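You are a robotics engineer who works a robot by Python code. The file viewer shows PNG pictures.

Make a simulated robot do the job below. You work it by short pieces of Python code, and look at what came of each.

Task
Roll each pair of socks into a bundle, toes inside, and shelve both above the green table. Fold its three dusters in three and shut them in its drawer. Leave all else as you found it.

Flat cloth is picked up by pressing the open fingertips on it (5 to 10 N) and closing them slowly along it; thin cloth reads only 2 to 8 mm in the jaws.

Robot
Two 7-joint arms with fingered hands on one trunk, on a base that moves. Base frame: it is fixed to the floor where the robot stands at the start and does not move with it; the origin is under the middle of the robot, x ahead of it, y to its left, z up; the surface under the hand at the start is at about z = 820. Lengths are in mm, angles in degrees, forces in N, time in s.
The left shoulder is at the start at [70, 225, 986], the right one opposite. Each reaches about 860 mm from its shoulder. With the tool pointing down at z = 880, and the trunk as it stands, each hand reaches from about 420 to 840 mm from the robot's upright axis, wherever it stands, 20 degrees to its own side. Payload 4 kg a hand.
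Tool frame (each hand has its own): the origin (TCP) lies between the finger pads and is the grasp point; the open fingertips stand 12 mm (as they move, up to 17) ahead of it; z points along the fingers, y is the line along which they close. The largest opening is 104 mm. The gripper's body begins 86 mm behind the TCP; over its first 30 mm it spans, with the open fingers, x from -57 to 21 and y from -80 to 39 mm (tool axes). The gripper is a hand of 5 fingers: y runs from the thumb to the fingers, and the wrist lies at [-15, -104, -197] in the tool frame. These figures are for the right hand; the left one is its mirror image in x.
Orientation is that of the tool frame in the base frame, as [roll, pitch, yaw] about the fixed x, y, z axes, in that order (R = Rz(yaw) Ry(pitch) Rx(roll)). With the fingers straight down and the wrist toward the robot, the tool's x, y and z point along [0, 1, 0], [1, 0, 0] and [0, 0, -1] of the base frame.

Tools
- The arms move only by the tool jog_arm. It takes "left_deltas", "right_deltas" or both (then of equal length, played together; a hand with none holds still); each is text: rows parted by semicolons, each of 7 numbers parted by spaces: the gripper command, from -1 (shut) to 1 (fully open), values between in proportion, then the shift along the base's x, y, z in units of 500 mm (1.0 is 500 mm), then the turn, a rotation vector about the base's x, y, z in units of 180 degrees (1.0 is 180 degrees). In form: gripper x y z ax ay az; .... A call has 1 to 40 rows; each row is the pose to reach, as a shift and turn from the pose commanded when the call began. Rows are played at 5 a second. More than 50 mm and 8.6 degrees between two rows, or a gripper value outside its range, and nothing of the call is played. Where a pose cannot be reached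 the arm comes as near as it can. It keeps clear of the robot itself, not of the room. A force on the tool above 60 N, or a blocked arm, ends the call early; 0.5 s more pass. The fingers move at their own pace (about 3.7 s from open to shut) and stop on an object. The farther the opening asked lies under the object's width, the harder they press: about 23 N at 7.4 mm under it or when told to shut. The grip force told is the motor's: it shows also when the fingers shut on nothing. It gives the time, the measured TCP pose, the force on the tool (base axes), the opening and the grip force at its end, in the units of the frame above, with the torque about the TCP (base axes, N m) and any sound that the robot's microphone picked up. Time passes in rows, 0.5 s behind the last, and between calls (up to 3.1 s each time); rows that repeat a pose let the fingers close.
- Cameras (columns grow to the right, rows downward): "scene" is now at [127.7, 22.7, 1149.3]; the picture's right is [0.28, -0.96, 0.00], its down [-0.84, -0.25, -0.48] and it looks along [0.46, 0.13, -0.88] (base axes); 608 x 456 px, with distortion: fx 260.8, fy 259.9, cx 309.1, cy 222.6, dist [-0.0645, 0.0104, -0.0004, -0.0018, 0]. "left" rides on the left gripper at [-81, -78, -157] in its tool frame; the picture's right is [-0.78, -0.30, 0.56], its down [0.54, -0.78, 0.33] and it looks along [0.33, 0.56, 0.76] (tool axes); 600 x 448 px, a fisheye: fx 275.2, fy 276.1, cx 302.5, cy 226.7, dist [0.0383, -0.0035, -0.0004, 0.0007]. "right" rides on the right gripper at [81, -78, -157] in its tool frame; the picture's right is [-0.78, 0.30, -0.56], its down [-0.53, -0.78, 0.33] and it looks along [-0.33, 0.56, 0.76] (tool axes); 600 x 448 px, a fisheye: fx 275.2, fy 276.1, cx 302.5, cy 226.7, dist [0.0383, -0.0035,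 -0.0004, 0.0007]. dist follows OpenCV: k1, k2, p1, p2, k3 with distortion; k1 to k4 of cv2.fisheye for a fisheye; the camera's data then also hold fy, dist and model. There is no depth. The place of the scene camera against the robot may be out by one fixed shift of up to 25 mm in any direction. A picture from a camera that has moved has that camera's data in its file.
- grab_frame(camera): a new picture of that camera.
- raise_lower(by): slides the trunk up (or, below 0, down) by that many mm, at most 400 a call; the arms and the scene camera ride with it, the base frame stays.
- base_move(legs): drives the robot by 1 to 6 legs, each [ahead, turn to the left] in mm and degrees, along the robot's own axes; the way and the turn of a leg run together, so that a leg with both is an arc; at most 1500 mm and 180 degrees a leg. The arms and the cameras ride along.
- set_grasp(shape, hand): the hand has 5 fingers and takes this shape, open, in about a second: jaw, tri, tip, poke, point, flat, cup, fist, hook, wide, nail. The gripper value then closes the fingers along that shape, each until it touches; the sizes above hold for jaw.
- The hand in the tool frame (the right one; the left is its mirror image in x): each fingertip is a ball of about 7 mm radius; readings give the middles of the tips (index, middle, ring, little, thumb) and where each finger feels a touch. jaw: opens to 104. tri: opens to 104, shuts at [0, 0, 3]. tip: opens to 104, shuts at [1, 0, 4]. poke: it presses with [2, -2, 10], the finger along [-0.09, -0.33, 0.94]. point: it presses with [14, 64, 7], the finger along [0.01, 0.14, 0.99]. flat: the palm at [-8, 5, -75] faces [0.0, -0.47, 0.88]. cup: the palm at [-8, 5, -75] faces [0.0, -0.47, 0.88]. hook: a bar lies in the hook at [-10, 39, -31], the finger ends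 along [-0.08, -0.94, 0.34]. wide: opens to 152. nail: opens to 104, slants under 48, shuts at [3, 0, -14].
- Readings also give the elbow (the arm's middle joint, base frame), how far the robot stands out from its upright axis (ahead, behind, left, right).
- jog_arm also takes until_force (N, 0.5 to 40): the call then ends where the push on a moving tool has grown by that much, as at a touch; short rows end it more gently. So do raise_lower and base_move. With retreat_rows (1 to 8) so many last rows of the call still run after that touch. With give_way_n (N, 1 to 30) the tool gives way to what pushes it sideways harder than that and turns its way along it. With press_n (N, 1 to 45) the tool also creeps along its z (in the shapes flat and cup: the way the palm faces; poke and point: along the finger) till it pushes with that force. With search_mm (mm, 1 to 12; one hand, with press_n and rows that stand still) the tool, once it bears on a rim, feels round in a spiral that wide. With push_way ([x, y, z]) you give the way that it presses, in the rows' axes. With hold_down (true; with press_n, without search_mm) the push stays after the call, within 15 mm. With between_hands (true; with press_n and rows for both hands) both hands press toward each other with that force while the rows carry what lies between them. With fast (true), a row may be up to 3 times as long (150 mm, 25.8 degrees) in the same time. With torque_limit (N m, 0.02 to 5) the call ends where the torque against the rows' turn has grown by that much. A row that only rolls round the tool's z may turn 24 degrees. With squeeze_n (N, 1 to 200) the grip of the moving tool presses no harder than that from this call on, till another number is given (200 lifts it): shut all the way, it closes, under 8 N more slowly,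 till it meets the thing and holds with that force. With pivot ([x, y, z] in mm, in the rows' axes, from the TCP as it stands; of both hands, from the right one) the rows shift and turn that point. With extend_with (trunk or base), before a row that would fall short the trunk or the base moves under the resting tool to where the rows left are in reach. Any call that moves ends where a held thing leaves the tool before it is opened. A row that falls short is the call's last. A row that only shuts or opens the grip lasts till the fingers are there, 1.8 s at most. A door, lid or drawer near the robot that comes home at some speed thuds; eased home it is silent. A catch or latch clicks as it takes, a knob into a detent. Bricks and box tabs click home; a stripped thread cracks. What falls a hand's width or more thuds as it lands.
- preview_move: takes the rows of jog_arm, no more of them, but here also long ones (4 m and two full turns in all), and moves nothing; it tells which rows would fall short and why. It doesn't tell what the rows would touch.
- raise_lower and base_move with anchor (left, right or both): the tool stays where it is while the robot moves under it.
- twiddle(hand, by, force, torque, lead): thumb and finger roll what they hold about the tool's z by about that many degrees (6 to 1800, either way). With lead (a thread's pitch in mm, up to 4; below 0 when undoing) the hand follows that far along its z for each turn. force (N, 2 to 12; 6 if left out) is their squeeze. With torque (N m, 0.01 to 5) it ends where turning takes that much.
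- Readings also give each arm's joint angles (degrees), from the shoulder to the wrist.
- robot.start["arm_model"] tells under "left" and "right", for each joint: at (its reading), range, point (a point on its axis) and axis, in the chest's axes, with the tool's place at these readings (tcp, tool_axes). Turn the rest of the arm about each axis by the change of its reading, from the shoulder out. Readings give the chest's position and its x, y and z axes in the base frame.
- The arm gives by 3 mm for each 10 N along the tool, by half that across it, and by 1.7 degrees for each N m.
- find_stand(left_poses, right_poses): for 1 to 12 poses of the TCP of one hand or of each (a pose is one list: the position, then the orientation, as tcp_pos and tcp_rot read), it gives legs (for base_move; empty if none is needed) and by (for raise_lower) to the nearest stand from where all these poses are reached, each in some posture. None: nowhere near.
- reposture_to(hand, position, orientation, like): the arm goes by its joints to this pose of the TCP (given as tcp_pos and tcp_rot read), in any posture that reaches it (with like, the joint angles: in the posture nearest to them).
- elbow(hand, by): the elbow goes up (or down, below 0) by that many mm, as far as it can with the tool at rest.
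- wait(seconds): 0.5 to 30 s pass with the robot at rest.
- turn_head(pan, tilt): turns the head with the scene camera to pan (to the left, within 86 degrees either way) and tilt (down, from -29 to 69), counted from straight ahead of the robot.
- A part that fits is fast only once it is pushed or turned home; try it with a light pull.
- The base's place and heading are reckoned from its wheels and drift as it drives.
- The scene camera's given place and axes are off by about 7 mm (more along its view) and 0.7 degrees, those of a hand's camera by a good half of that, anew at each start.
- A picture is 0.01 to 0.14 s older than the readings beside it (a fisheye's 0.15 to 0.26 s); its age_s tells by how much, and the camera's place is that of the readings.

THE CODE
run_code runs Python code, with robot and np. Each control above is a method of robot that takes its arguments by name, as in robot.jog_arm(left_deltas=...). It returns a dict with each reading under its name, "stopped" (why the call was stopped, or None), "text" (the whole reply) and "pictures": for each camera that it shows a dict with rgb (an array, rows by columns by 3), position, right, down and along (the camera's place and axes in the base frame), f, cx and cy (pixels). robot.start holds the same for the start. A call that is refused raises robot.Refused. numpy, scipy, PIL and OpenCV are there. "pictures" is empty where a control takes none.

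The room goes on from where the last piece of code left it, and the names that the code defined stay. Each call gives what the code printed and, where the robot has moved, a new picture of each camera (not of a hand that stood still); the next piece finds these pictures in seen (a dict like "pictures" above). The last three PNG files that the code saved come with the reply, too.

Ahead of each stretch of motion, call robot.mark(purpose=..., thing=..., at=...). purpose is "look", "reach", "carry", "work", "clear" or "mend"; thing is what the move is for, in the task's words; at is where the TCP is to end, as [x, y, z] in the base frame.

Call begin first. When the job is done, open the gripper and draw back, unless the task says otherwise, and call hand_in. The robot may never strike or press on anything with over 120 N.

Request:
begin()

```text
The code runs in /workdir/runs/start0.
time_s: 0.0
left_tcp_pos: [488.0, 366.9, 860.4]
left_tcp_rot: [-179.9, 0.0, 90.0]
left_ft_force: [0.0, 0.0, 0.0]
left_ft_torque: [0.0, 0.0, 0.0]
left_opening: 103.7
left_grip_force: 0.1
left_shape: jaw
left_fingertips: [[-5.8, 58.1, 2.9], [10.6, 58.9, 4.0], [28.2, 60.2, -0.6], [43.1, 56.8, -19.4], [0.1, -58.8, 1.9]]
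left_joint angles: [35.9, 64.7, -8.9, 119.4, 63.2, -94.1, 30.1]
left_elbow: [170.0, 522.0, 881.0]
right_tcp_pos: [629.6, -56.5, 884.3]
right_tcp_rot: [-180.0, 0.0, 90.0]
right_ft_force: [0.0, 0.0, 0.0]
right_ft_torque: [0.0, 0.0, 0.0]
right_opening: 103.7
right_grip_force: 0.2
right_shape: jaw
right_fingertips: [[6.5, 58.3, 3.1], [-10.7, 58.7, 4.0], [-27.9, 59.8, 0.3], [-42.3, 57.0, -18.9], [0.0, -59.0, 2.0]]
right_joint angles: [86.6, 21.2, -68.0, 87.6, -127.4, 92.5, -121.8]
right_elbow: [384.0, -327.0, 974.0]
trunk travel left (down, up): [-481.0, 459.0]
robot x, y, heading: [4.0, 1.5, -0.1]
stands out: [710.0, 270.0, 600.0, 400.0]
chest position: [0.2, 0.1, 985.7]
chest axes: [[1.0, 0.0, -0.0002], [0.0, 1.0, -0.0001], [0.0002, 0.0001, 1.0]]
head pan, tilt: [16.2, 61.5]
at 0 s; pictures: scene, right, left
```

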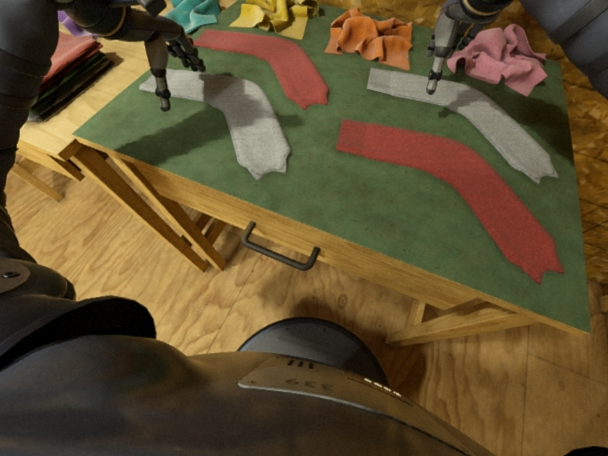

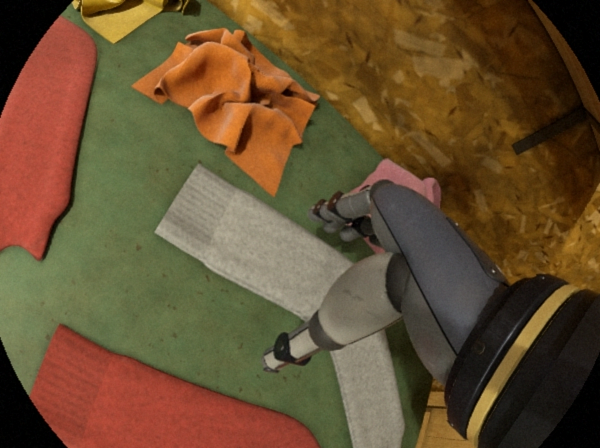

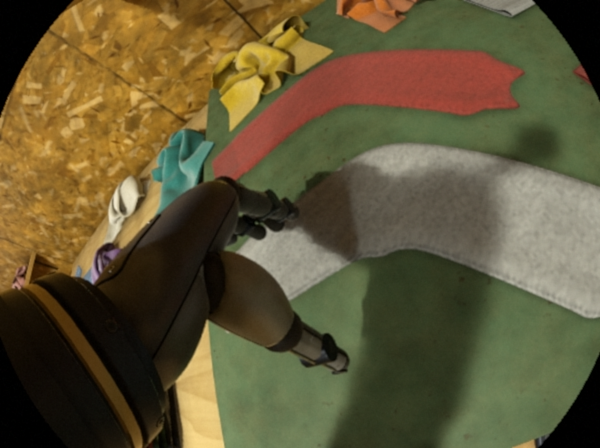

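```python
import json, os
from PIL import Image
print(robot.start.keys())
for k,v in robot.start.items():
    if k not in('pictures','text'): print(k, v)
for k,v in robot.start['pictures'].items():
    print(k,{a:b for a,b in v.items() if a!='rgb'})
print(os.listdir('.'))
print([a for a in dir(robot) if not a.startswith('_')])
```

```text
dict_keys(['stopped', 'text', 'time_s', 'left_tcp_pos', 'left_tcp_rot', 'left_ft_force', 'left_ft_torque', 'left_opening', 'left_grip_force', 'left_shape', 'left_fingertips', 'left_joint angles', 'left_elbow', 'right_tcp_pos', 'right_tcp_rot', 'right_ft_force', 'right_ft_torque', 'right_opening', 'right_grip_force', 'right_shape', 'right_fingertips', 'right_joint angles', 'right_elbow', 'trunk travel left (down, up)', 'robot x, y, heading', 'stands out', 'chest position', 'chest axes', 'head pan, tilt', 'pictures', 'arm_model'])
stopped None
time_s 0.0
left_tcp_pos [488.0, 366.9, 860.4]
left_tcp_rot [-179.9, 0.0, 90.0]
left_ft_force [0.0, 0.0, 0.0]
left_ft_torque [0.0, 0.0, 0.0]
left_opening 103.7
left_grip_force 0.1
left_shape jaw
left_fingertips [[-5.8, 58.1, 2.9], [10.6, 58.9, 4.0], [28.2, 60.2, -0.6], [43.1, 56.8, -19.4], [0.1, -58.8, 1.9]]
left_joint angles [35.9, 64.7, -8.9, 119.4, 63.2, -94.1, 30.1]
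left_elbow [170.0, 522.0, 881.0]
right_tcp_pos [629.6, -56.5, 884.3]
right_tcp_rot [-180.0, 0.0, 90.0]
right_ft_force [0.0, 0.0, 0.0]
right_ft_torque [0.0, 0.0, 0.0]
right_opening 103.7
right_grip_force 0.2
right_shape jaw
right_fingertips [[6.5, 58.3, 3.1], [-10.7, 58.7, 4.0], [-27.9, 59.8, 0.3], [-42.3, 57.0, -18.9], [0.0, -59.0, 2.0]]
right_joint angles [86.6, 21.2, -68.0, 87.6, -127.4, 92.5, -121.8]
right_elbow [384.0, -327.0, 974.0]
trunk travel left (down, up) [-481.0, 459.0]
robot x, y, heading [4.0, 1.5, -0.1]
stands out [710.0, 270.0, 600.0, 400.0]
chest position [0.2, 0.1, 985.7]
chest axes [[1.0, 0.0, -0.0002], [0.0, 1.0, -0.0001], [0.0002, 0.0001, 1.0]]
head pan, tilt [16.2, 61.5]
arm_model {'left': {'at': [35.92, 64.7, -8.91, 119.36, 63.19, -94.13, 30.12], 'range': [[-66.0, 170.0], [-23.0, 147.0], [-147.0, 147.0], [2.0, 144.0], [-164.0, 164.0], [-115.0, 115.0], [-172.0, 172.0]], 'point': [[69.8, 154.9, 0.1], [69.8, 224.9, 0.1], [94.7, 314.4, -34.1], [170.2, 521.9, -104.7], [247.3, 487.3, -49.1], [383.5, 381.7, 72.4], [416.5, 381.7, 28.4]], 'axis': [[0.0, -1.0, -0.0001], [0.8098, -0.0001, 0.5868], [-0.2508, -0.9041, 0.346], [0.3987, -0.4222, -0.8142], [-0.6458, 0.5011, -0.5761], [-0.4014, -0.8646, -0.3021], [-0.6012, -0.0001, 0.7991]], 'slides': [False, False, False, False, False, False, False], 'tcp': [487.8, 366.7, -124.9], 'tool_axes': [[0.0005, 1.0, 0.0005], [1.0, -0.0005, -0.0007], [-0.0007, 0.0005, -1.0]]}, 'right': {'at': [86.55, 21.16, -68.01, 87.63, -127.44, 92.47, -121.77], 'range': [[-66.0, 170.0], [-23.0, 147.0], [-147.0, 147.0], [2.0, 144.0], [-164.0, 164.0], [-115.0, 115.0], [-172.0, 172.0]], 'point': [[69.8, -155.1, 0.1], [69.8, -225.1, 0.0], [162.0, -260.9, -5.5], [384.2, -327.0, -11.4], [441.6, -250.7, 22.1], [524.9, -71.7, 96.1], [558.0, -71.7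, 52.2]], 'axis': [[0.0, -1.0, -0.0001], [-0.06, 0.0001, -0.9982], [0.9309, -0.361, -0.056], [-0.0793, -0.3494, 0.9336], [0.3948, 0.849, 0.3513], [-0.6785, 0.5272, -0.5116], [0.6019, -0.0003, -0.7986]], 'slides': [False, False, False, False, False, False, False], 'tcp': [629.3, -56.8, -101.1], 'tool_axes': [[0.0008, 1.0, 0.0002], [1.0, -0.0008, 0.0001], [0.0001, 0.0002, -1.0]]}}
scene {'position': array([ 127.7,   22.7, 1149.3]), 'right': array([ 2.789e-01, -9.603e-01,  1.000e-04]), 'down': array([-0.8439, -0.2452, -0.4772]), 'along': array([ 0.4582,  0.133 , -0.8788]), 'f': 260.8, 'cx': 309.1, 'cy': 222.6, 'fy': 259.9, 'dist': array([-0.0645,  0.0104, -0.0004, -0.0018,  0.    ]), 'model': 'radial', 'age_s': 0.041}
right {'position': array([ 551.8,   24.8, 1041.9]), 'right': array([ 0.2958, -0.777 ,  0.5557]), 'down': array([-0.7776, -0.5337, -0.3325]), 'along': array([ 0.5549, -0.3337, -0.7621]), 'f': 275.2, 'cx': 302.5, 'cy': 226.7, 'fy': 276.1, 'dist': array([ 0.0383, -0.0035, -0.0004,  0.0007]), 'model': 'fisheye', 'age_s': 0.236}
left {'position': array([ 409. ,  285.1, 1017.5]), 'right': array([-0.2973, -0.7753, -0.5573]), 'down': array([-0.7771,  0.5356, -0.3305]), 'along': array([ 0.5546,  0.3348, -0.7617]), 'f': 275.2, 'cx': 302.5, 'cy': 226.7, 'fy': 276.1, 'dist': array([ 0.0383, -0.0035, -0.0004,  0.0007]), 'model': 'fisheye', 'age_s': 0.186}
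['now.json', '.link', '.new', '.mark', '.shown', 'printed.txt', 'pics']
['Refused', 'start']
at 0 s; pictures: none, as the robot has not moved
```

```python
import cv2
from scipy.spatial.transform import Rotation as Rot
np.set_printoptions(precision=1,suppress=True,linewidth=160)
def ray(p,uv):
    uv=np.array(uv,float).reshape(-1,1,2)
    K=np.array([[p['f'],0,p['cx']],[0,p['fy'],p['cy']],[0,0,1]])
    if p['model']=='fisheye':
        n=cv2.fisheye.undistortPoints(uv,K,np.array(p['dist'],float)).reshape(-1,2)
    else:
        n=cv2.undistortPointsIter(uv,K,np.array(p['dist'],float),None,None,(3,100,1e-9)).reshape(-1,2)
    d=n[:,:1]*p['right']+n[:,1:]*p['down']+p['along']
    return d/np.linalg.norm(d,axis=1,keepdims=True)
def onz(p,uv,z=820):
    d=ray(p,uv); t=(z-p['position'][2])/d[:,2]
    return p['position']+d*t[:,None]
def onx(p,uv,x):
    d=ray(p,uv); t=(x-p['position'][0])/d[:,0]
    return p['position']+d*t[:,None]
def proj(p,P):
    P=np.array(P,float).reshape(-1,3)-p['position']
    c=np.stack([P@p['right'],P@p['down'],P@p['along']],1)
    d=p['dist']
    if p['model']=='fisheye':
        r=np.hypot(c[:,0],c[:,1])+1e-9; th=np.arctan2(r,c[:,2])
        td=th*(1+d[0]*th**2+d[1]*th**4+d[2]*th**6+d[3]*th**8)
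        x=c[:,0]/r*td;y=c[:,1]/r*td
        bad=th>1.5
    else:
        a=c[:,0]/c[:,2];b=c[:,1]/c[:,2];r2=a*a+b*b
        k=1+d[0]*r2+d[1]*r2**2+d[4]*r2**3
        x=a*k+2*d[2]*a*b+d[3]*(r2+2*a*a);y=b*k+d[2]*(r2+2*b*b)+2*d[3]*a*b
        bad=(c[:,2]<=0)|(r2>4)
    uv=np.stack([x*p['f']+p['cx'],y*p['fy']+p['cy']],1)
    uv[bad]=-1000
    return uv
def tri(obs):
    A=np.zeros((3,3));b=np.zeros(3)
    ds=[]
    for p,uv in obs:
        d=ray(p,uv)[0];M=np.eye(3)-np.outer(d,d);A+=M;b+=M@p['position'];ds.append((M,p['position']))
    X=np.linalg.solve(A,b)
    return X,[float(np.linalg.norm(M@(X-o)).round(1)) for M,o in ds]
def ortho(p,name,xr=(300,950),yr=(-500,600),z=820,s=1.2,grid=50,gain=1.0):
    xs=np.arange(xr[1],xr[0],-1/s);ys=np.arange(yr[1],yr[0],-1/s)
    X,Y=np.meshgrid(xs,ys,indexing='ij')
    uv=proj(p,np.stack([X.ravel(),Y.ravel(),np.full(X.size,z)],1)).astype(np.float32)
    im=cv2.remap(np.ascontiguousarray(p['rgb']),uv[:,0].reshape(X.shape),uv[:,1].reshape(X.shape),cv2.INTER_CUBIC)
    im=np.clip(im*float(gain),0,255).astype(np.uint8)
    if grid:
        ov=im.copy()
        for x in range(int(np.ceil(xr[0]/grid)*grid),xr[1],grid):
            r=int((xr[1]-x)*s);cv2.line(ov,(0,r),(im.shape[1],r),(255,255,255),1)
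        for y in range(int(np.ceil(yr[0]/grid)*grid),yr[1],grid):
            c=int((yr[1]-y)*s);cv2.line(ov,(c,0),(c,im.shape[0]),(255,255,255),1)
        im=cv2.addWeighted(im,0.75,ov,0.25,0)
        for x in range(int(np.ceil(xr[0]/grid)*grid),xr[1],grid):
            r=int((xr[1]-x)*s);cv2.putText(im,str(x),(2,r-2),0,0.4,(0,255,255),1)
        for y in range(int(np.ceil(yr[0]/grid)*grid),yr[1],grid):
            c=int((yr[1]-y)*s);cv2.putText(im,str(y),(c+2,12),0,0.4,(0,255,255),1)
    if name: Image.fromarray(im).save(name)
    return im
def zoom(p,name,box=None,k=2,gamma=1.0):
    im=p['rgb']
    if box: im=im[box[1]:box[3],box[0]:box[2]]
    im=cv2.resize(np.ascontiguousarray(im),None,fx=k,fy=k,interpolation=cv2.INTER_CUBIC)
    if gamma!=1: im=(255*(im/255.)**gamma).astype(np.uint8)
    Image.fromarray(im).save(name)
P0=robot.start['pictures']
ortho(P0['scene'],'o0.png')
robot.mark(purpose='look',thing='the shelf above the green table',at=[629.6,-56.5,884.3])
r=robot.turn_head(pan=5,tilt=15)
print(r['text'])
s1=robot.grab_frame(camera='scene')['pictures']['scene']
zoom(s1,'s1.png')
```

```text
time_s: 1.5
left_tcp_pos: [488.0, 367.0, 860.4]
left_tcp_rot: [-179.9, 0.0, 90.0]
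left_ft_force: [0.0, 0.0, 0.0]
left_ft_torque: [0.0, 0.0, 0.0]
left_opening: 103.7
left_grip_force: 0.1
left_shape: jaw
left_fingertips: [[-5.8, 58.1, 2.9], [10.6, 58.9, 4.0], [28.2, 60.2, -0.6], [43.1, 56.8, -19.4], [0.1, -58.8, 1.9]]
left_joint angles: [35.9, 64.7, -8.9, 119.4, 63.2, -94.1, 30.1]
left_elbow: [170.0, 522.0, 881.0]
right_tcp_pos: [629.6, -56.6, 884.3]
right_tcp_rot: [-180.0, 0.0, 90.0]
right_ft_force: [0.0, 0.0, 0.0]
right_ft_torque: [0.0, 0.0, 0.0]
right_opening: 103.7
right_grip_force: 0.1
right_shape: jaw
right_fingertips: [[6.5, 58.3, 3.1], [-10.7, 58.7, 4.0], [-27.9, 59.8, 0.3], [-42.3, 57.0, -18.9], [0.0, -59.0, 2.0]]
right_joint angles: [86.5, 21.2, -68.0, 87.6, -127.4, 92.5, -121.8]
right_elbow: [384.0, -327.0, 974.0]
trunk travel left (down, up): [-481.0, 459.0]
robot x, y, heading: [4.0, 1.5, -0.1]
stands out: [710.0, 270.0, 600.0, 400.0]
chest position: [0.2, 0.1, 985.6]
chest axes: [[1.0, 0.0, -0.0002], [0.0, 1.0, -0.0001], [0.0002, 0.0001, 1.0]]
head pan, tilt: [5.1, 15.0]
at 2 s; pictures: scene, o0.png, s1.png
```

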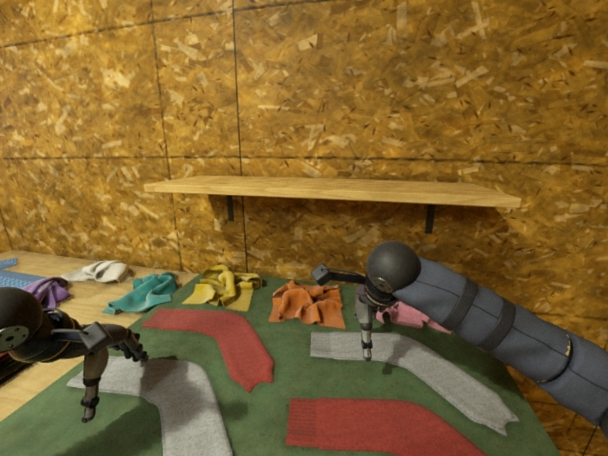

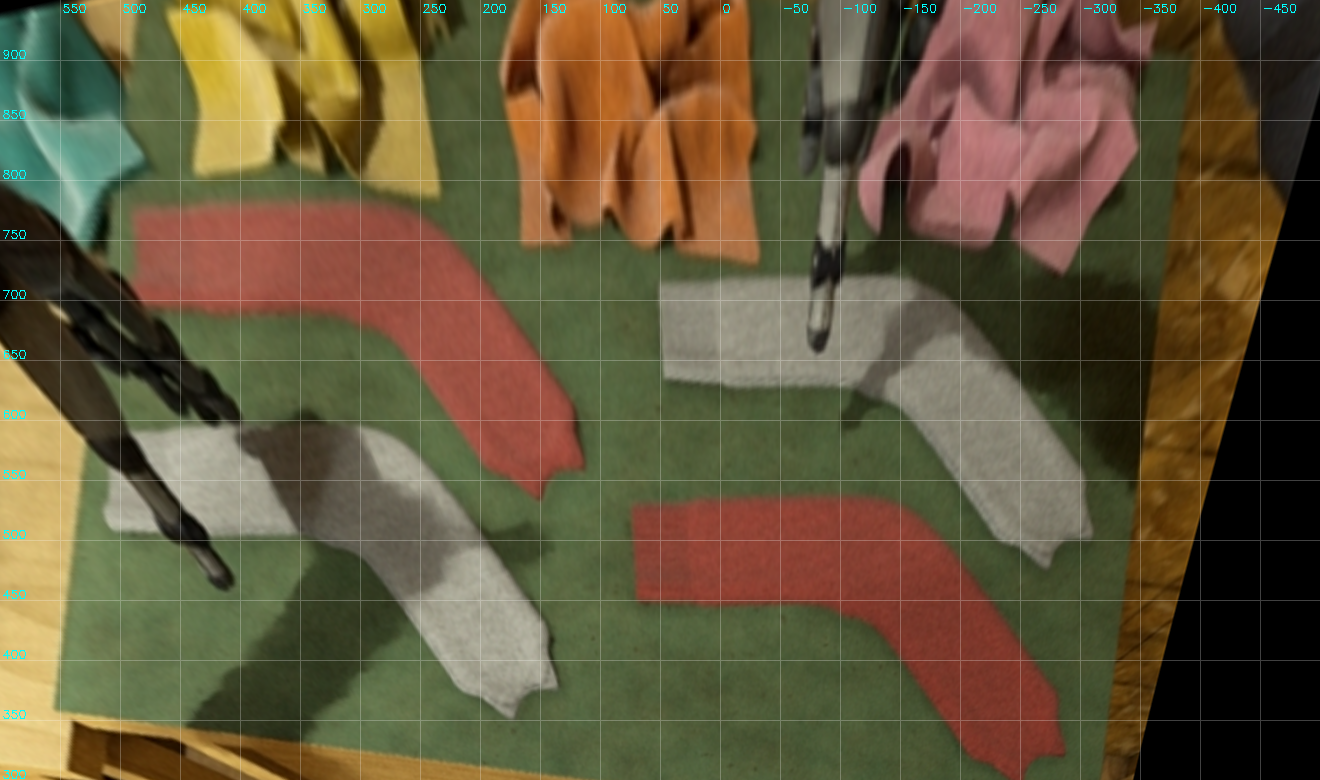

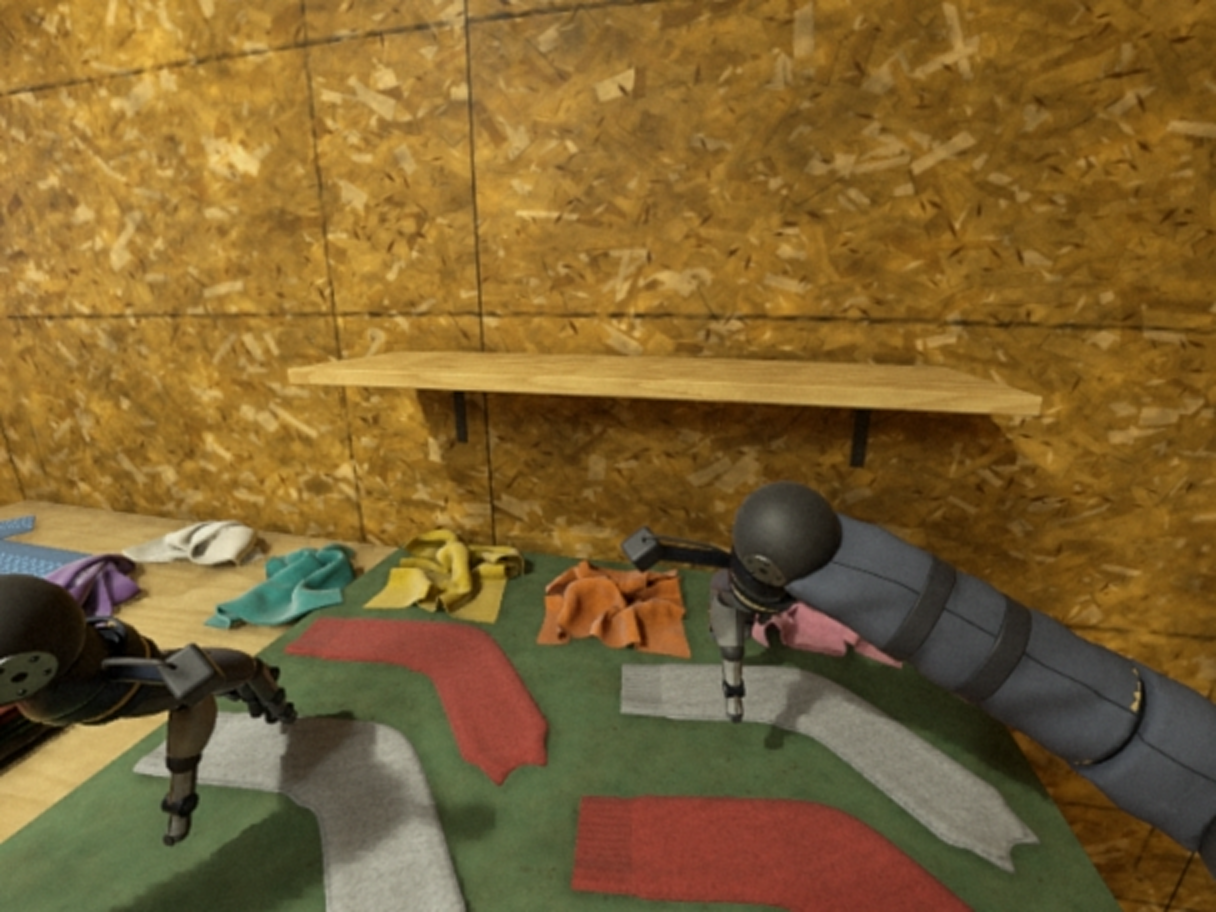

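```python
robot.mark(purpose='look',thing='the green table and its neighbour',at=[629.6,-56.5,884.3])
r=robot.turn_head(pan=48,tilt=32)
s2=robot.grab_frame(camera='scene')['pictures']['scene']
zoom(s2,'s2.png')
r=robot.turn_head(pan=5,tilt=42)
s3=robot.grab_frame(camera='scene')['pictures']['scene']
zoom(s3,'s3.png')
ortho(s3,'o3.png',xr=(250,1100),yr=(-450,650))
for s in (s1,s2,s3): print(s['position'],s['along'])
```

```text
[ 175.1   11.2 1237.9] [ 1.   0.1 -0.3]
[ 129.1   87.5 1201.5] [ 0.6  0.6 -0.5]
[ 158.     9.7 1181.8] [ 0.7  0.1 -0.7]
at 5 s; pictures: scene, s2.png, s3.png, o3.png
```

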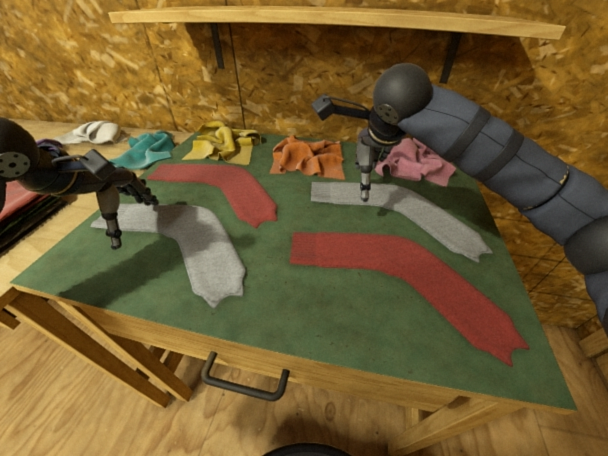

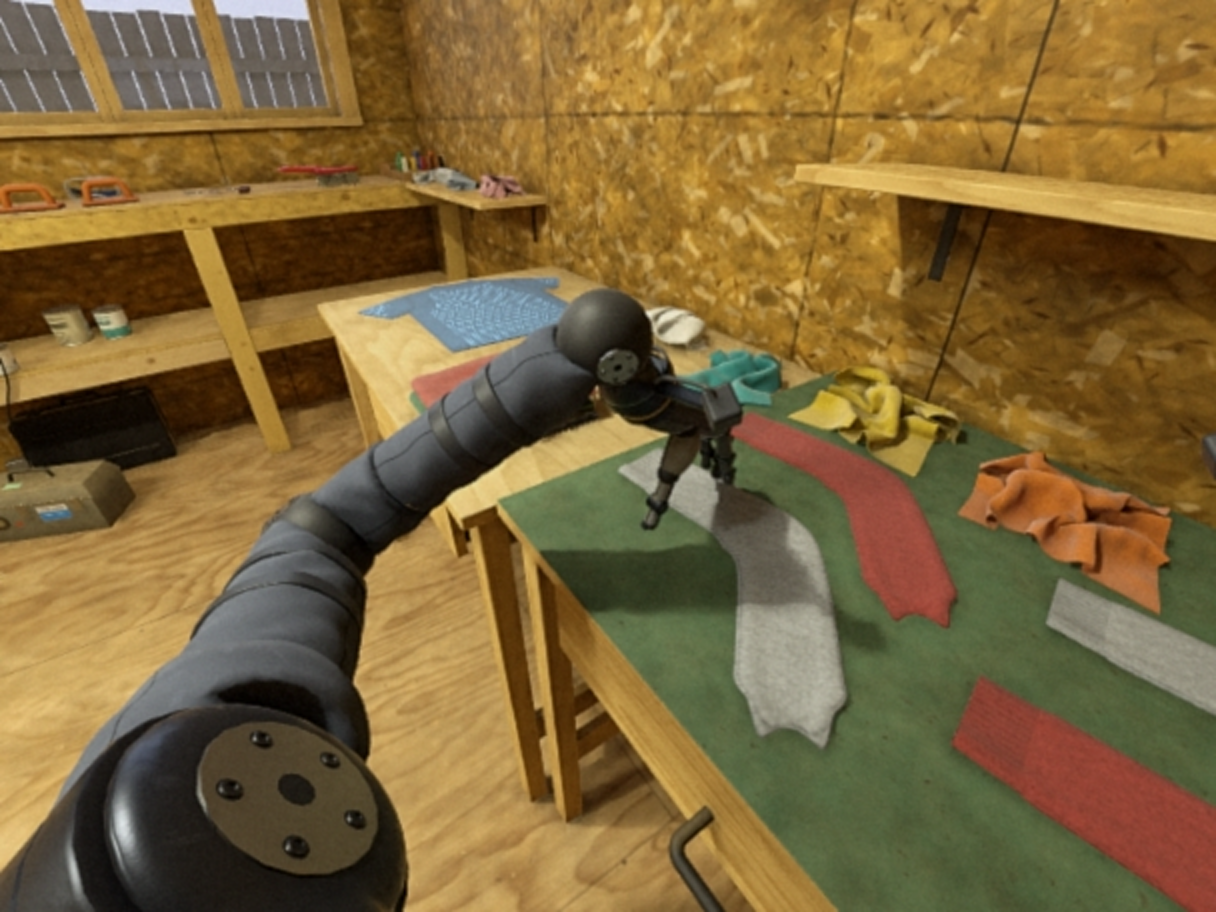

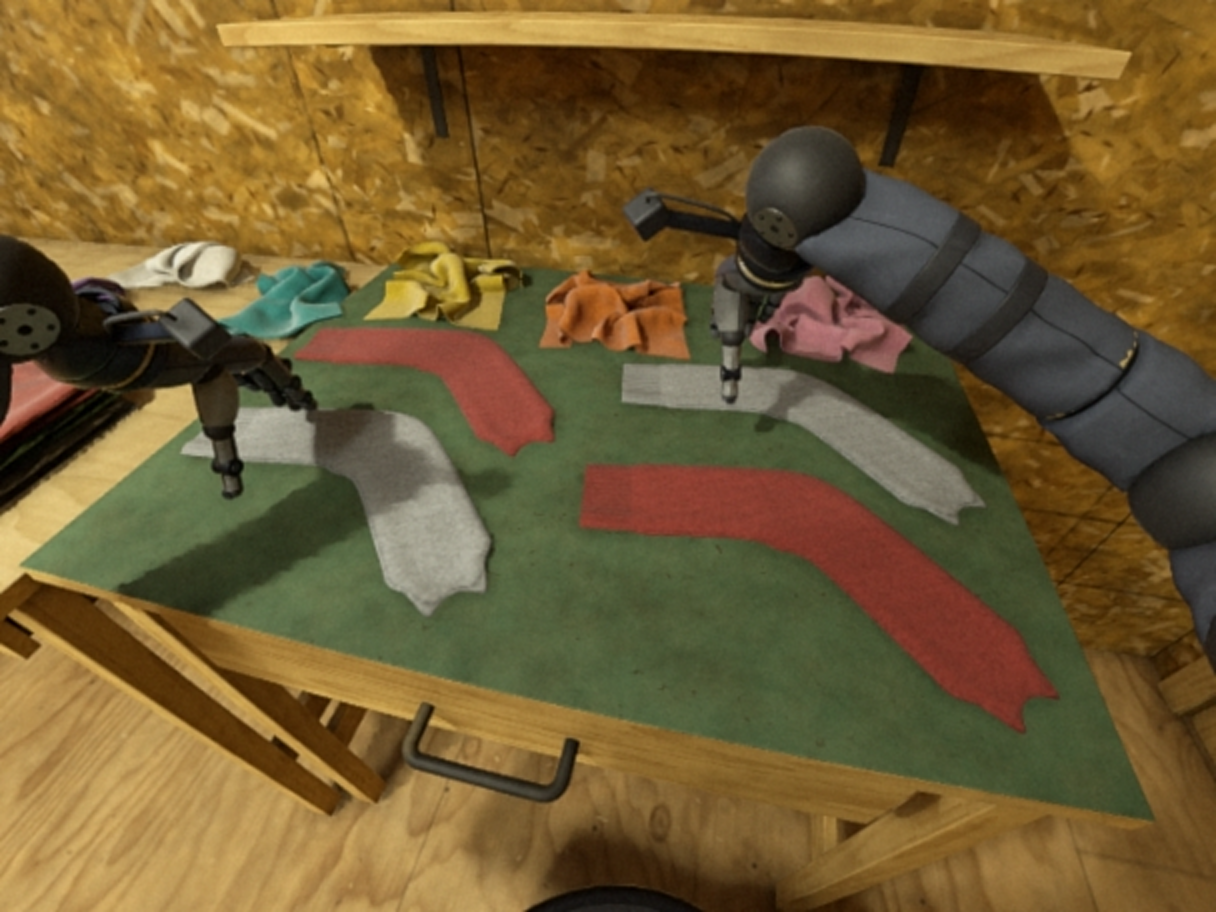

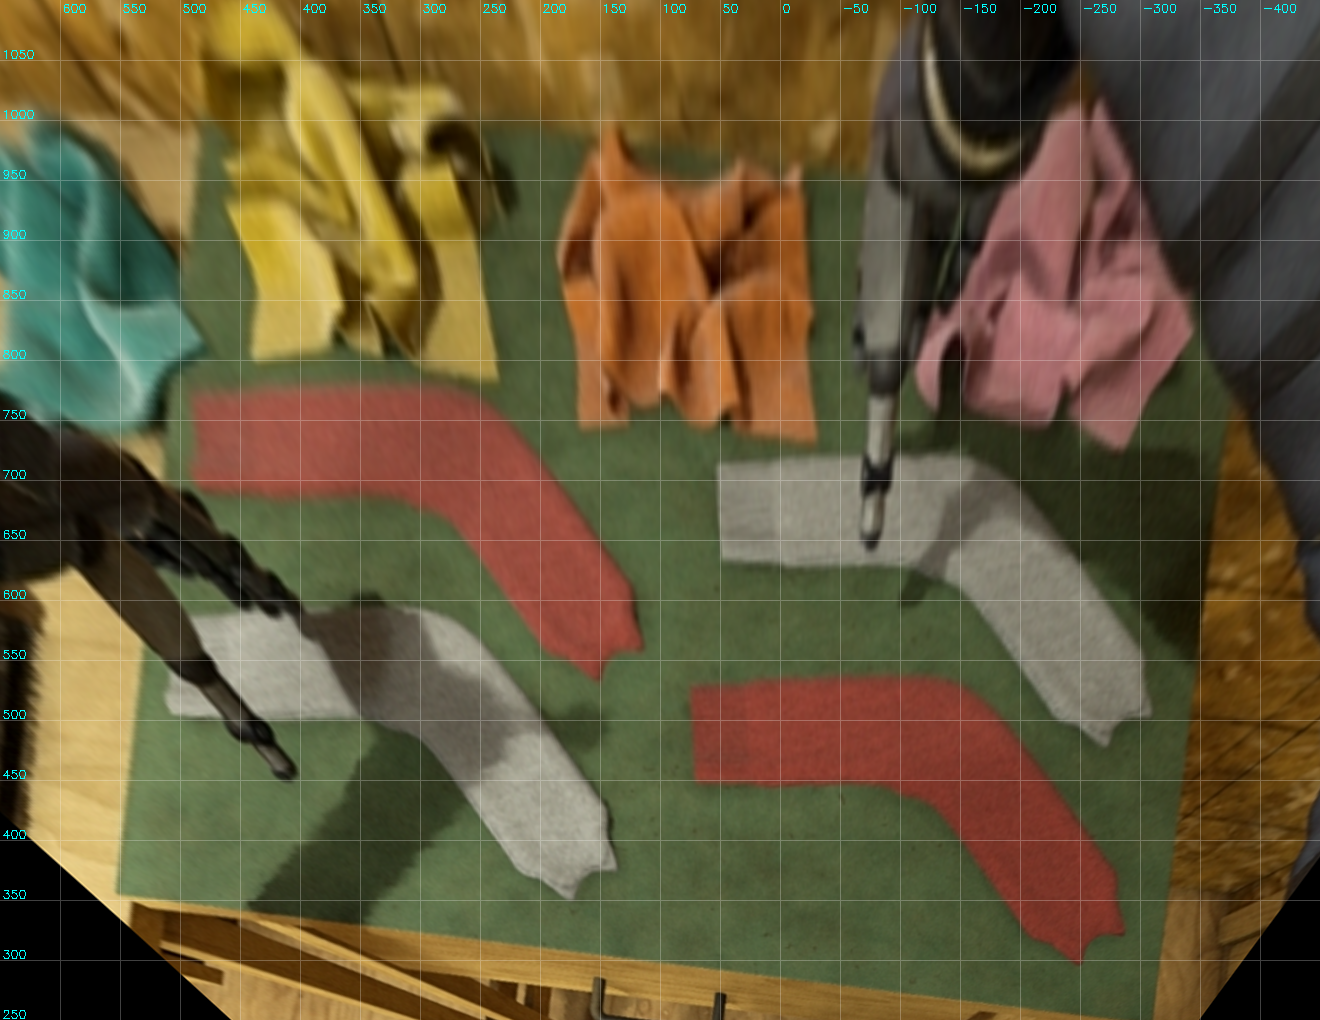

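```python
ortho(P0['right'],'a.png',xr=(400,1000),yr=(-400,300),s=1.6)
ortho(P0['left'],'b.png',xr=(300,1050),yr=(0,700),s=1.4)
zoom(P0['scene'],'c.png',k=2)
```

```text
at 5 s; pictures: a.png, b.png, c.png
```

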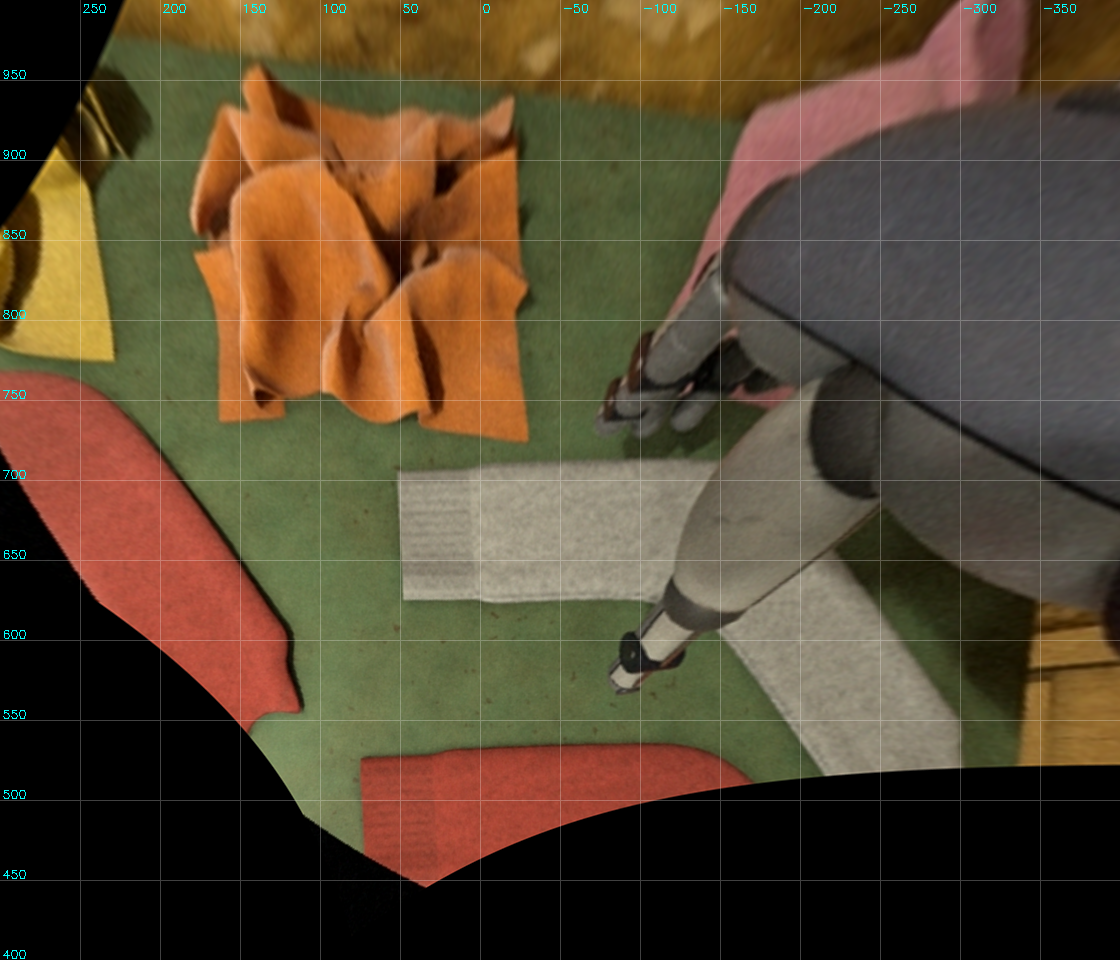

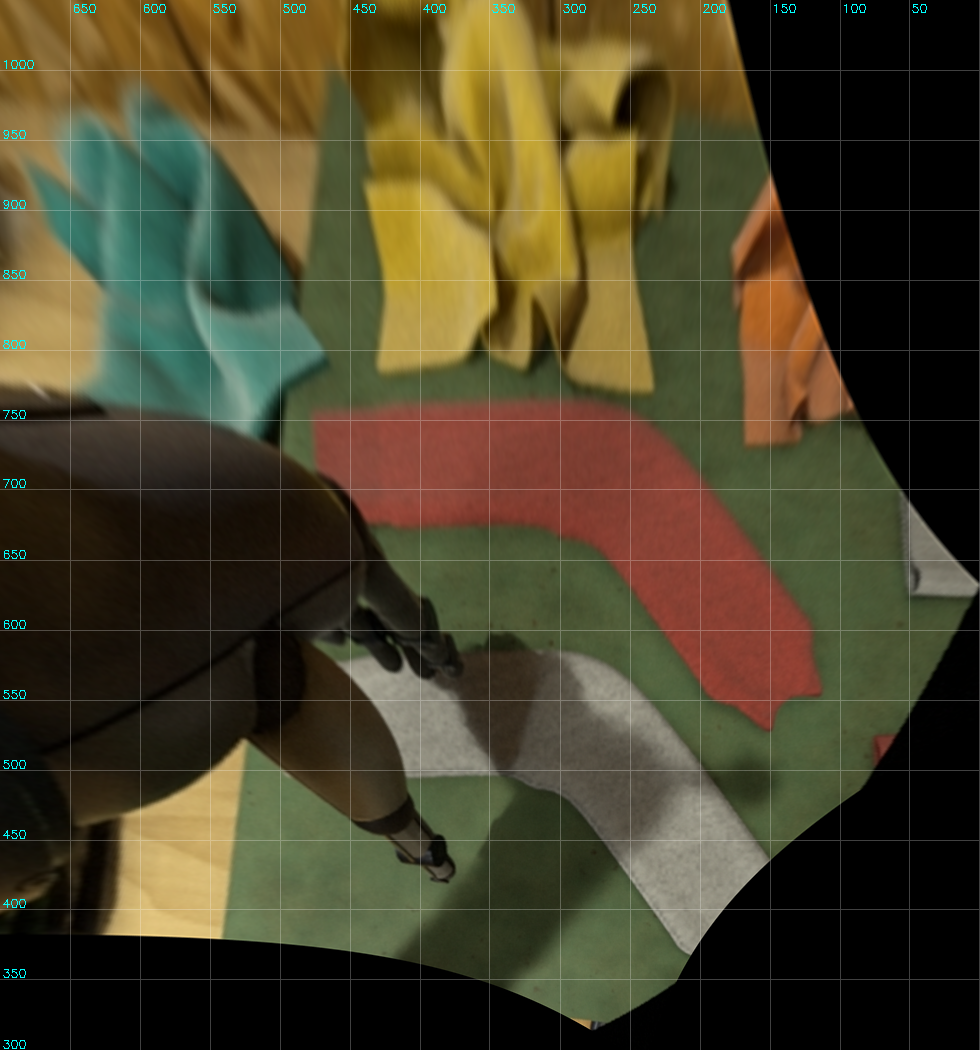

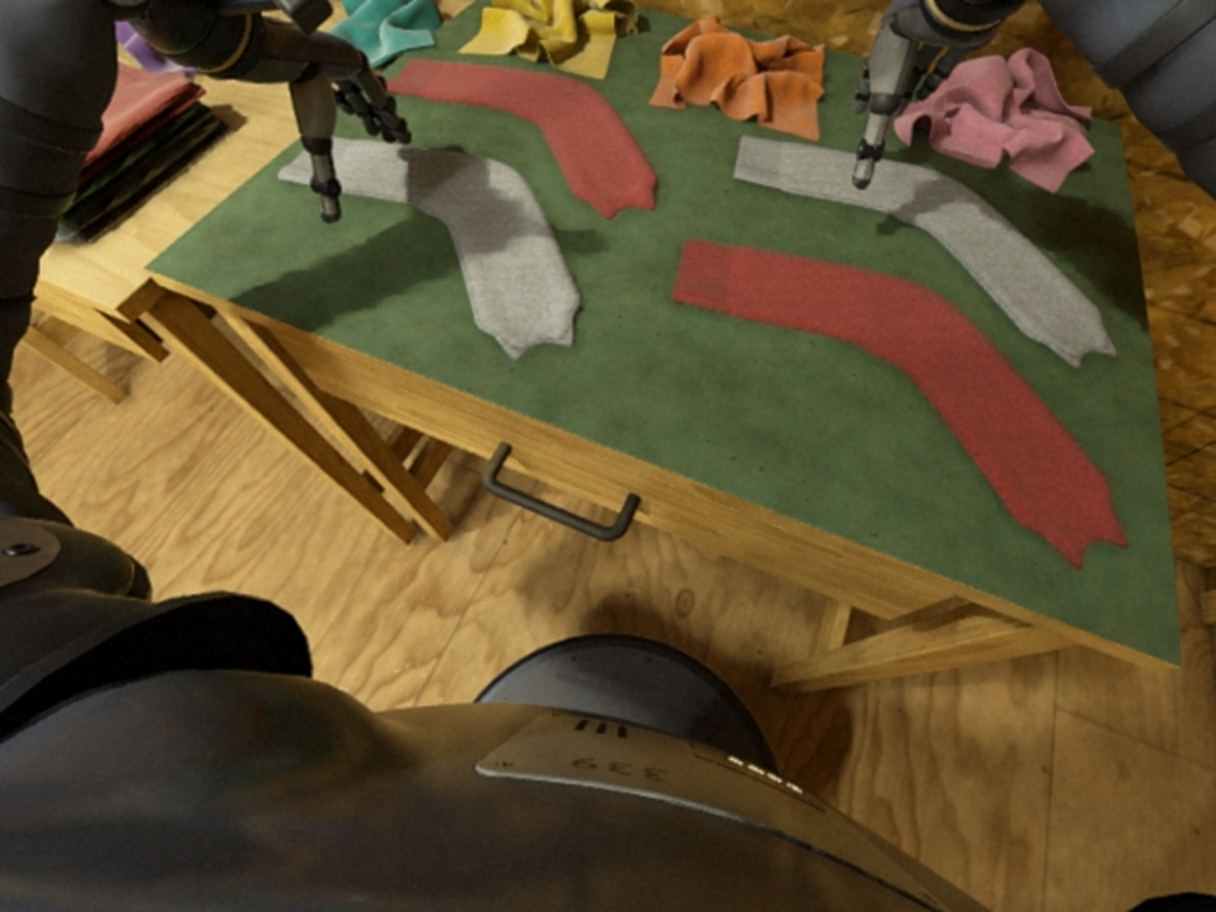

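```python
from scipy.optimize import least_squares
from scipy.spatial.transform import Slerp
AM=robot.start['arm_model']
def rv(a,t):
    a=np.asarray(a,float);K=np.array([[0,-a[2],a[1]],[a[2],0,-a[0]],[-a[1],a[0],0]])
    return np.eye(3)+np.sin(t)*K+(1-np.cos(t))*K@K
MD={}
for h in AM:
    m=AM[h];ax=np.array(m['axis']);ax/=np.linalg.norm(ax,axis=1,keepdims=True)
    MD[h]=dict(at=np.array(m['at']),rg=np.array(m['range']),pt=np.array(m['point']),ax=ax,tcp=np.array(m['tcp']),R=Rot.from_matrix(np.array(m['tool_axes']).T).as_matrix())
def fk(h,q):
    m=MD[h];R=np.eye(3);t=np.zeros(3);pts=[];axs=[]
    for i in range(7):
        pts.append(R@m['pt'][i]+t);axs.append(R@m['ax'][i])
        Ri=rv(m['ax'][i],np.radians(q[i]-m['at'][i]));ti=m['pt'][i]-Ri@m['pt'][i]
        t=R@ti+t;R=R@Ri
    return R@m['tcp']+t,R@m['R'],np.array(pts),np.array(axs)
def ik(h,p,R,q0,it=60,null=0.15):
    m=MD[h];q=np.array(q0,float);mid=m['rg'].mean(1);hw=(m['rg'][:,1]-m['rg'][:,0])/2
    for k in range(it):
        P,Rr,pts,axs=fk(h,q)
        e=np.r_[(p-P)/300,Rot.from_matrix(R@Rr.T).as_rotvec()]
        J=np.vstack([np.cross(axs,P-pts).T/300,axs.T])
        Ji=J.T@np.linalg.inv(J@J.T+1e-3*np.eye(6))
        u=(q-mid)/hw
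        dq=Ji@e+((np.eye(7)-Ji@J)@(-null*u**5) if k<it-8 else 0)
        n=np.abs(dq).max()
        if n>0.3:dq*=0.3/n
        q=np.clip(q+np.degrees(dq),m['rg'][:,0]+1,m['rg'][:,1]-1)
    P,Rr,pts,axs=fk(h,q)
    return q,np.linalg.norm(p-P),np.degrees(np.linalg.norm(Rot.from_matrix(R@Rr.T).as_rotvec())),pts
def TR(yaw,tilt=0,roll=0):
    # yaw: heading of tool y (thumb->fingers); tilt>0: wrist swings toward the fingers' side
    c,s=np.cos(np.radians(yaw)),np.sin(np.radians(yaw))
    y=np.array([c,s,0]);z=np.array([0,0,-1.]);x=np.cross(y,z)
    R=np.stack([x,y,z],1)
    return rv(y,np.radians(roll))@rv(x,np.radians(tilt))@R
print(TR(0), TR(0,30)@np.array([0,0,-100]))
def reach(h,poses,stand=(4,1.5,0),cz=986,q0=None,show=True,ret=False):
    Rb=rv([0,0,1],np.radians(stand[2]));o=np.array([stand[0]-4,stand[1]-1.5,cz])
    q=np.array(q0 if q0 is not None else ST[h+'_joint angles']);worst=999;out=[]
    for p,R in poses:
        q,ep,er,pts=ik(h,Rb.T@(np.array(p,float)-o),Rb.T@R,q)
        mg=np.minimum(q-MD[h]['rg'][:,0],MD[h]['rg'][:,1]-q)
        w=mg.min()-ep-er; worst=min(worst,w)
        el=Rb@pts[3]+o
        out.append((q,el))
        if show: print(h,np.array(p).round(),'err %.0f %.0f'%(ep,er),'q',q.round(),'margin %.0f j%d'%(mg.min(),mg.argmin()+1),'elbow',el.round())
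    return (worst,out) if ret else worst
ST=r
# shelf & handle
for nm,o in dict(
 shelfFLtop=[(s1,(144.5,184.5)),(s2,(398,83)),(s3,(109,12.5))],
 shelfFLbot=[(s1,(145,191)),(s2,(398,90)),(s3,(111.5,22.5))],
 shelfFRtop=[(s1,(521,199)),(s3,(565.5,26))],
 shelfFRbot=[(s1,(519.5,207.5)),(s3,(559.5,39.5))],
 hLroot=[(P0['scene'],(253,223)),(s3,(213.5,353.5)),(s2,(353,407))],
 hRroot=[(P0['scene'],(317,249)),(s3,(286,371))],
 hLbend=[(P0['scene'],(245,241)),(s3,(205,377)),(s2,(338,424))],
 hRbend=[(P0['scene'],(305,267)),(s3,(273,397))],
 tabFL=[(P0['scene'],(73,134)),(s3,(10.5,283)),(s2,(249,250.5))],
 tabFR=[(P0['scene'],(590,332.5)),(s3,(577,410))]).items():
    print(nm,*tri(o))
```

```text
[[ 0.  1.  0.]
 [ 1.  0.  0.]
 [ 0.  0. -1.]] [50.   0.  86.6]
shelfFLtop [ 757.   461.  1166.7] [1.4, 3.6, 3.2]
shelfFLbot [ 738.9  448.7 1152.5] [2.0, 3.2, 1.5]
shelfFRtop [ 654.3 -333.3 1162.4] [0.8, 0.8]
shelfFRbot [ 667.  -343.  1144.2] [1.0, 1.0]
hLroot [300.3 172.2 762. ] [1.9, 2.4, 4.3]
hRroot [294.1  57.4 744.2] [0.2, 0.2]
hLbend [265.4 171.9 763.8] [1.5, 2.2, 3.5]
hRbend [250.1  65.9 770.8] [1.4, 1.4]
tabFL [343.6 523.5 836.9] [2.5, 1.3, 3.8]
tabFR [ 248.2 -312.7  816.5] [0.4, 0.4]
at 5 s; pictures: none, as the robot has not moved
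```

```python
def corr(p,x,hd=0):
    q=dict(p);M=np.stack([p['right'],p['down'],p['along']],1)
    M2=M@Rot.from_rotvec(np.radians(x[3:6])).as_matrix()
    q['position']=p['position']+rv([0,0,1],np.radians(hd))@x[:3]+M@x[6:9];q['right'],q['down'],q['along']=M2.T
    return q
rt=[570.6,-56.5,882.3];lt=[429.2,367,858.5]
obs=[(P0['scene'],rt,(430.5,90.5)),(P0['scene'],lt,(165.5,107.5)),(s3,rt,(365,197)),(s3,lt,(116,244.5)),(s1,rt,(367.5,356)),(s1,lt,(87,417)),(s2,lt,(325,261))]
G=[((713,51),(713,51),(706,51)),((635,46),(634,48),(625,49)),((731,-32),(733,-30),(724,-30)),((746,165),(742,166),(735,165)),((787,234),(783,235),(773,231)),((803,438),(800,440),(783,430)),((560,113),(558,114),(555,112)),((527,73),(527,74),(525,75))]
for a,b,c in G:
    obs.append((P0['scene'],[*c,820],proj(P0['scene'],[*a,820])[0]));obs.append((s3,[*c,820],proj(s3,[*b,820])[0]))
def res(x): return np.r_[np.concatenate([proj(corr(p,x),P)[0]-uv for p,P,uv in obs]),x[:3]/15,x[3:6]/0.7,x[6:]/6]
f=least_squares(res,np.zeros(9));CX=f.x;print(CX,np.abs(f.fun[:-9]).mean(),f.fun[:14])
def sc(p=None):
    p=p or robot.grab_frame(camera='scene')['pictures']['scene']
    return corr(p,CX,ST['robot x, y, heading'][2])
im=ortho(sc(s3),'o3.png',xr=(220,1020),yr=(-420,580),s=1.3,z=824)
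```

```text
[ 6.5  9.9  5.8 -0.6  0.5 -0.2  2.7  4.6  5.7] 0.5755219406555946 [-0.7 -2.  -0.4 -1.8 -0.8  0.1  0.  -0.2 -0.5  0.3  0.8 -0.5 -0.8 -0.6]
at 5 s; pictures: o3.png
```

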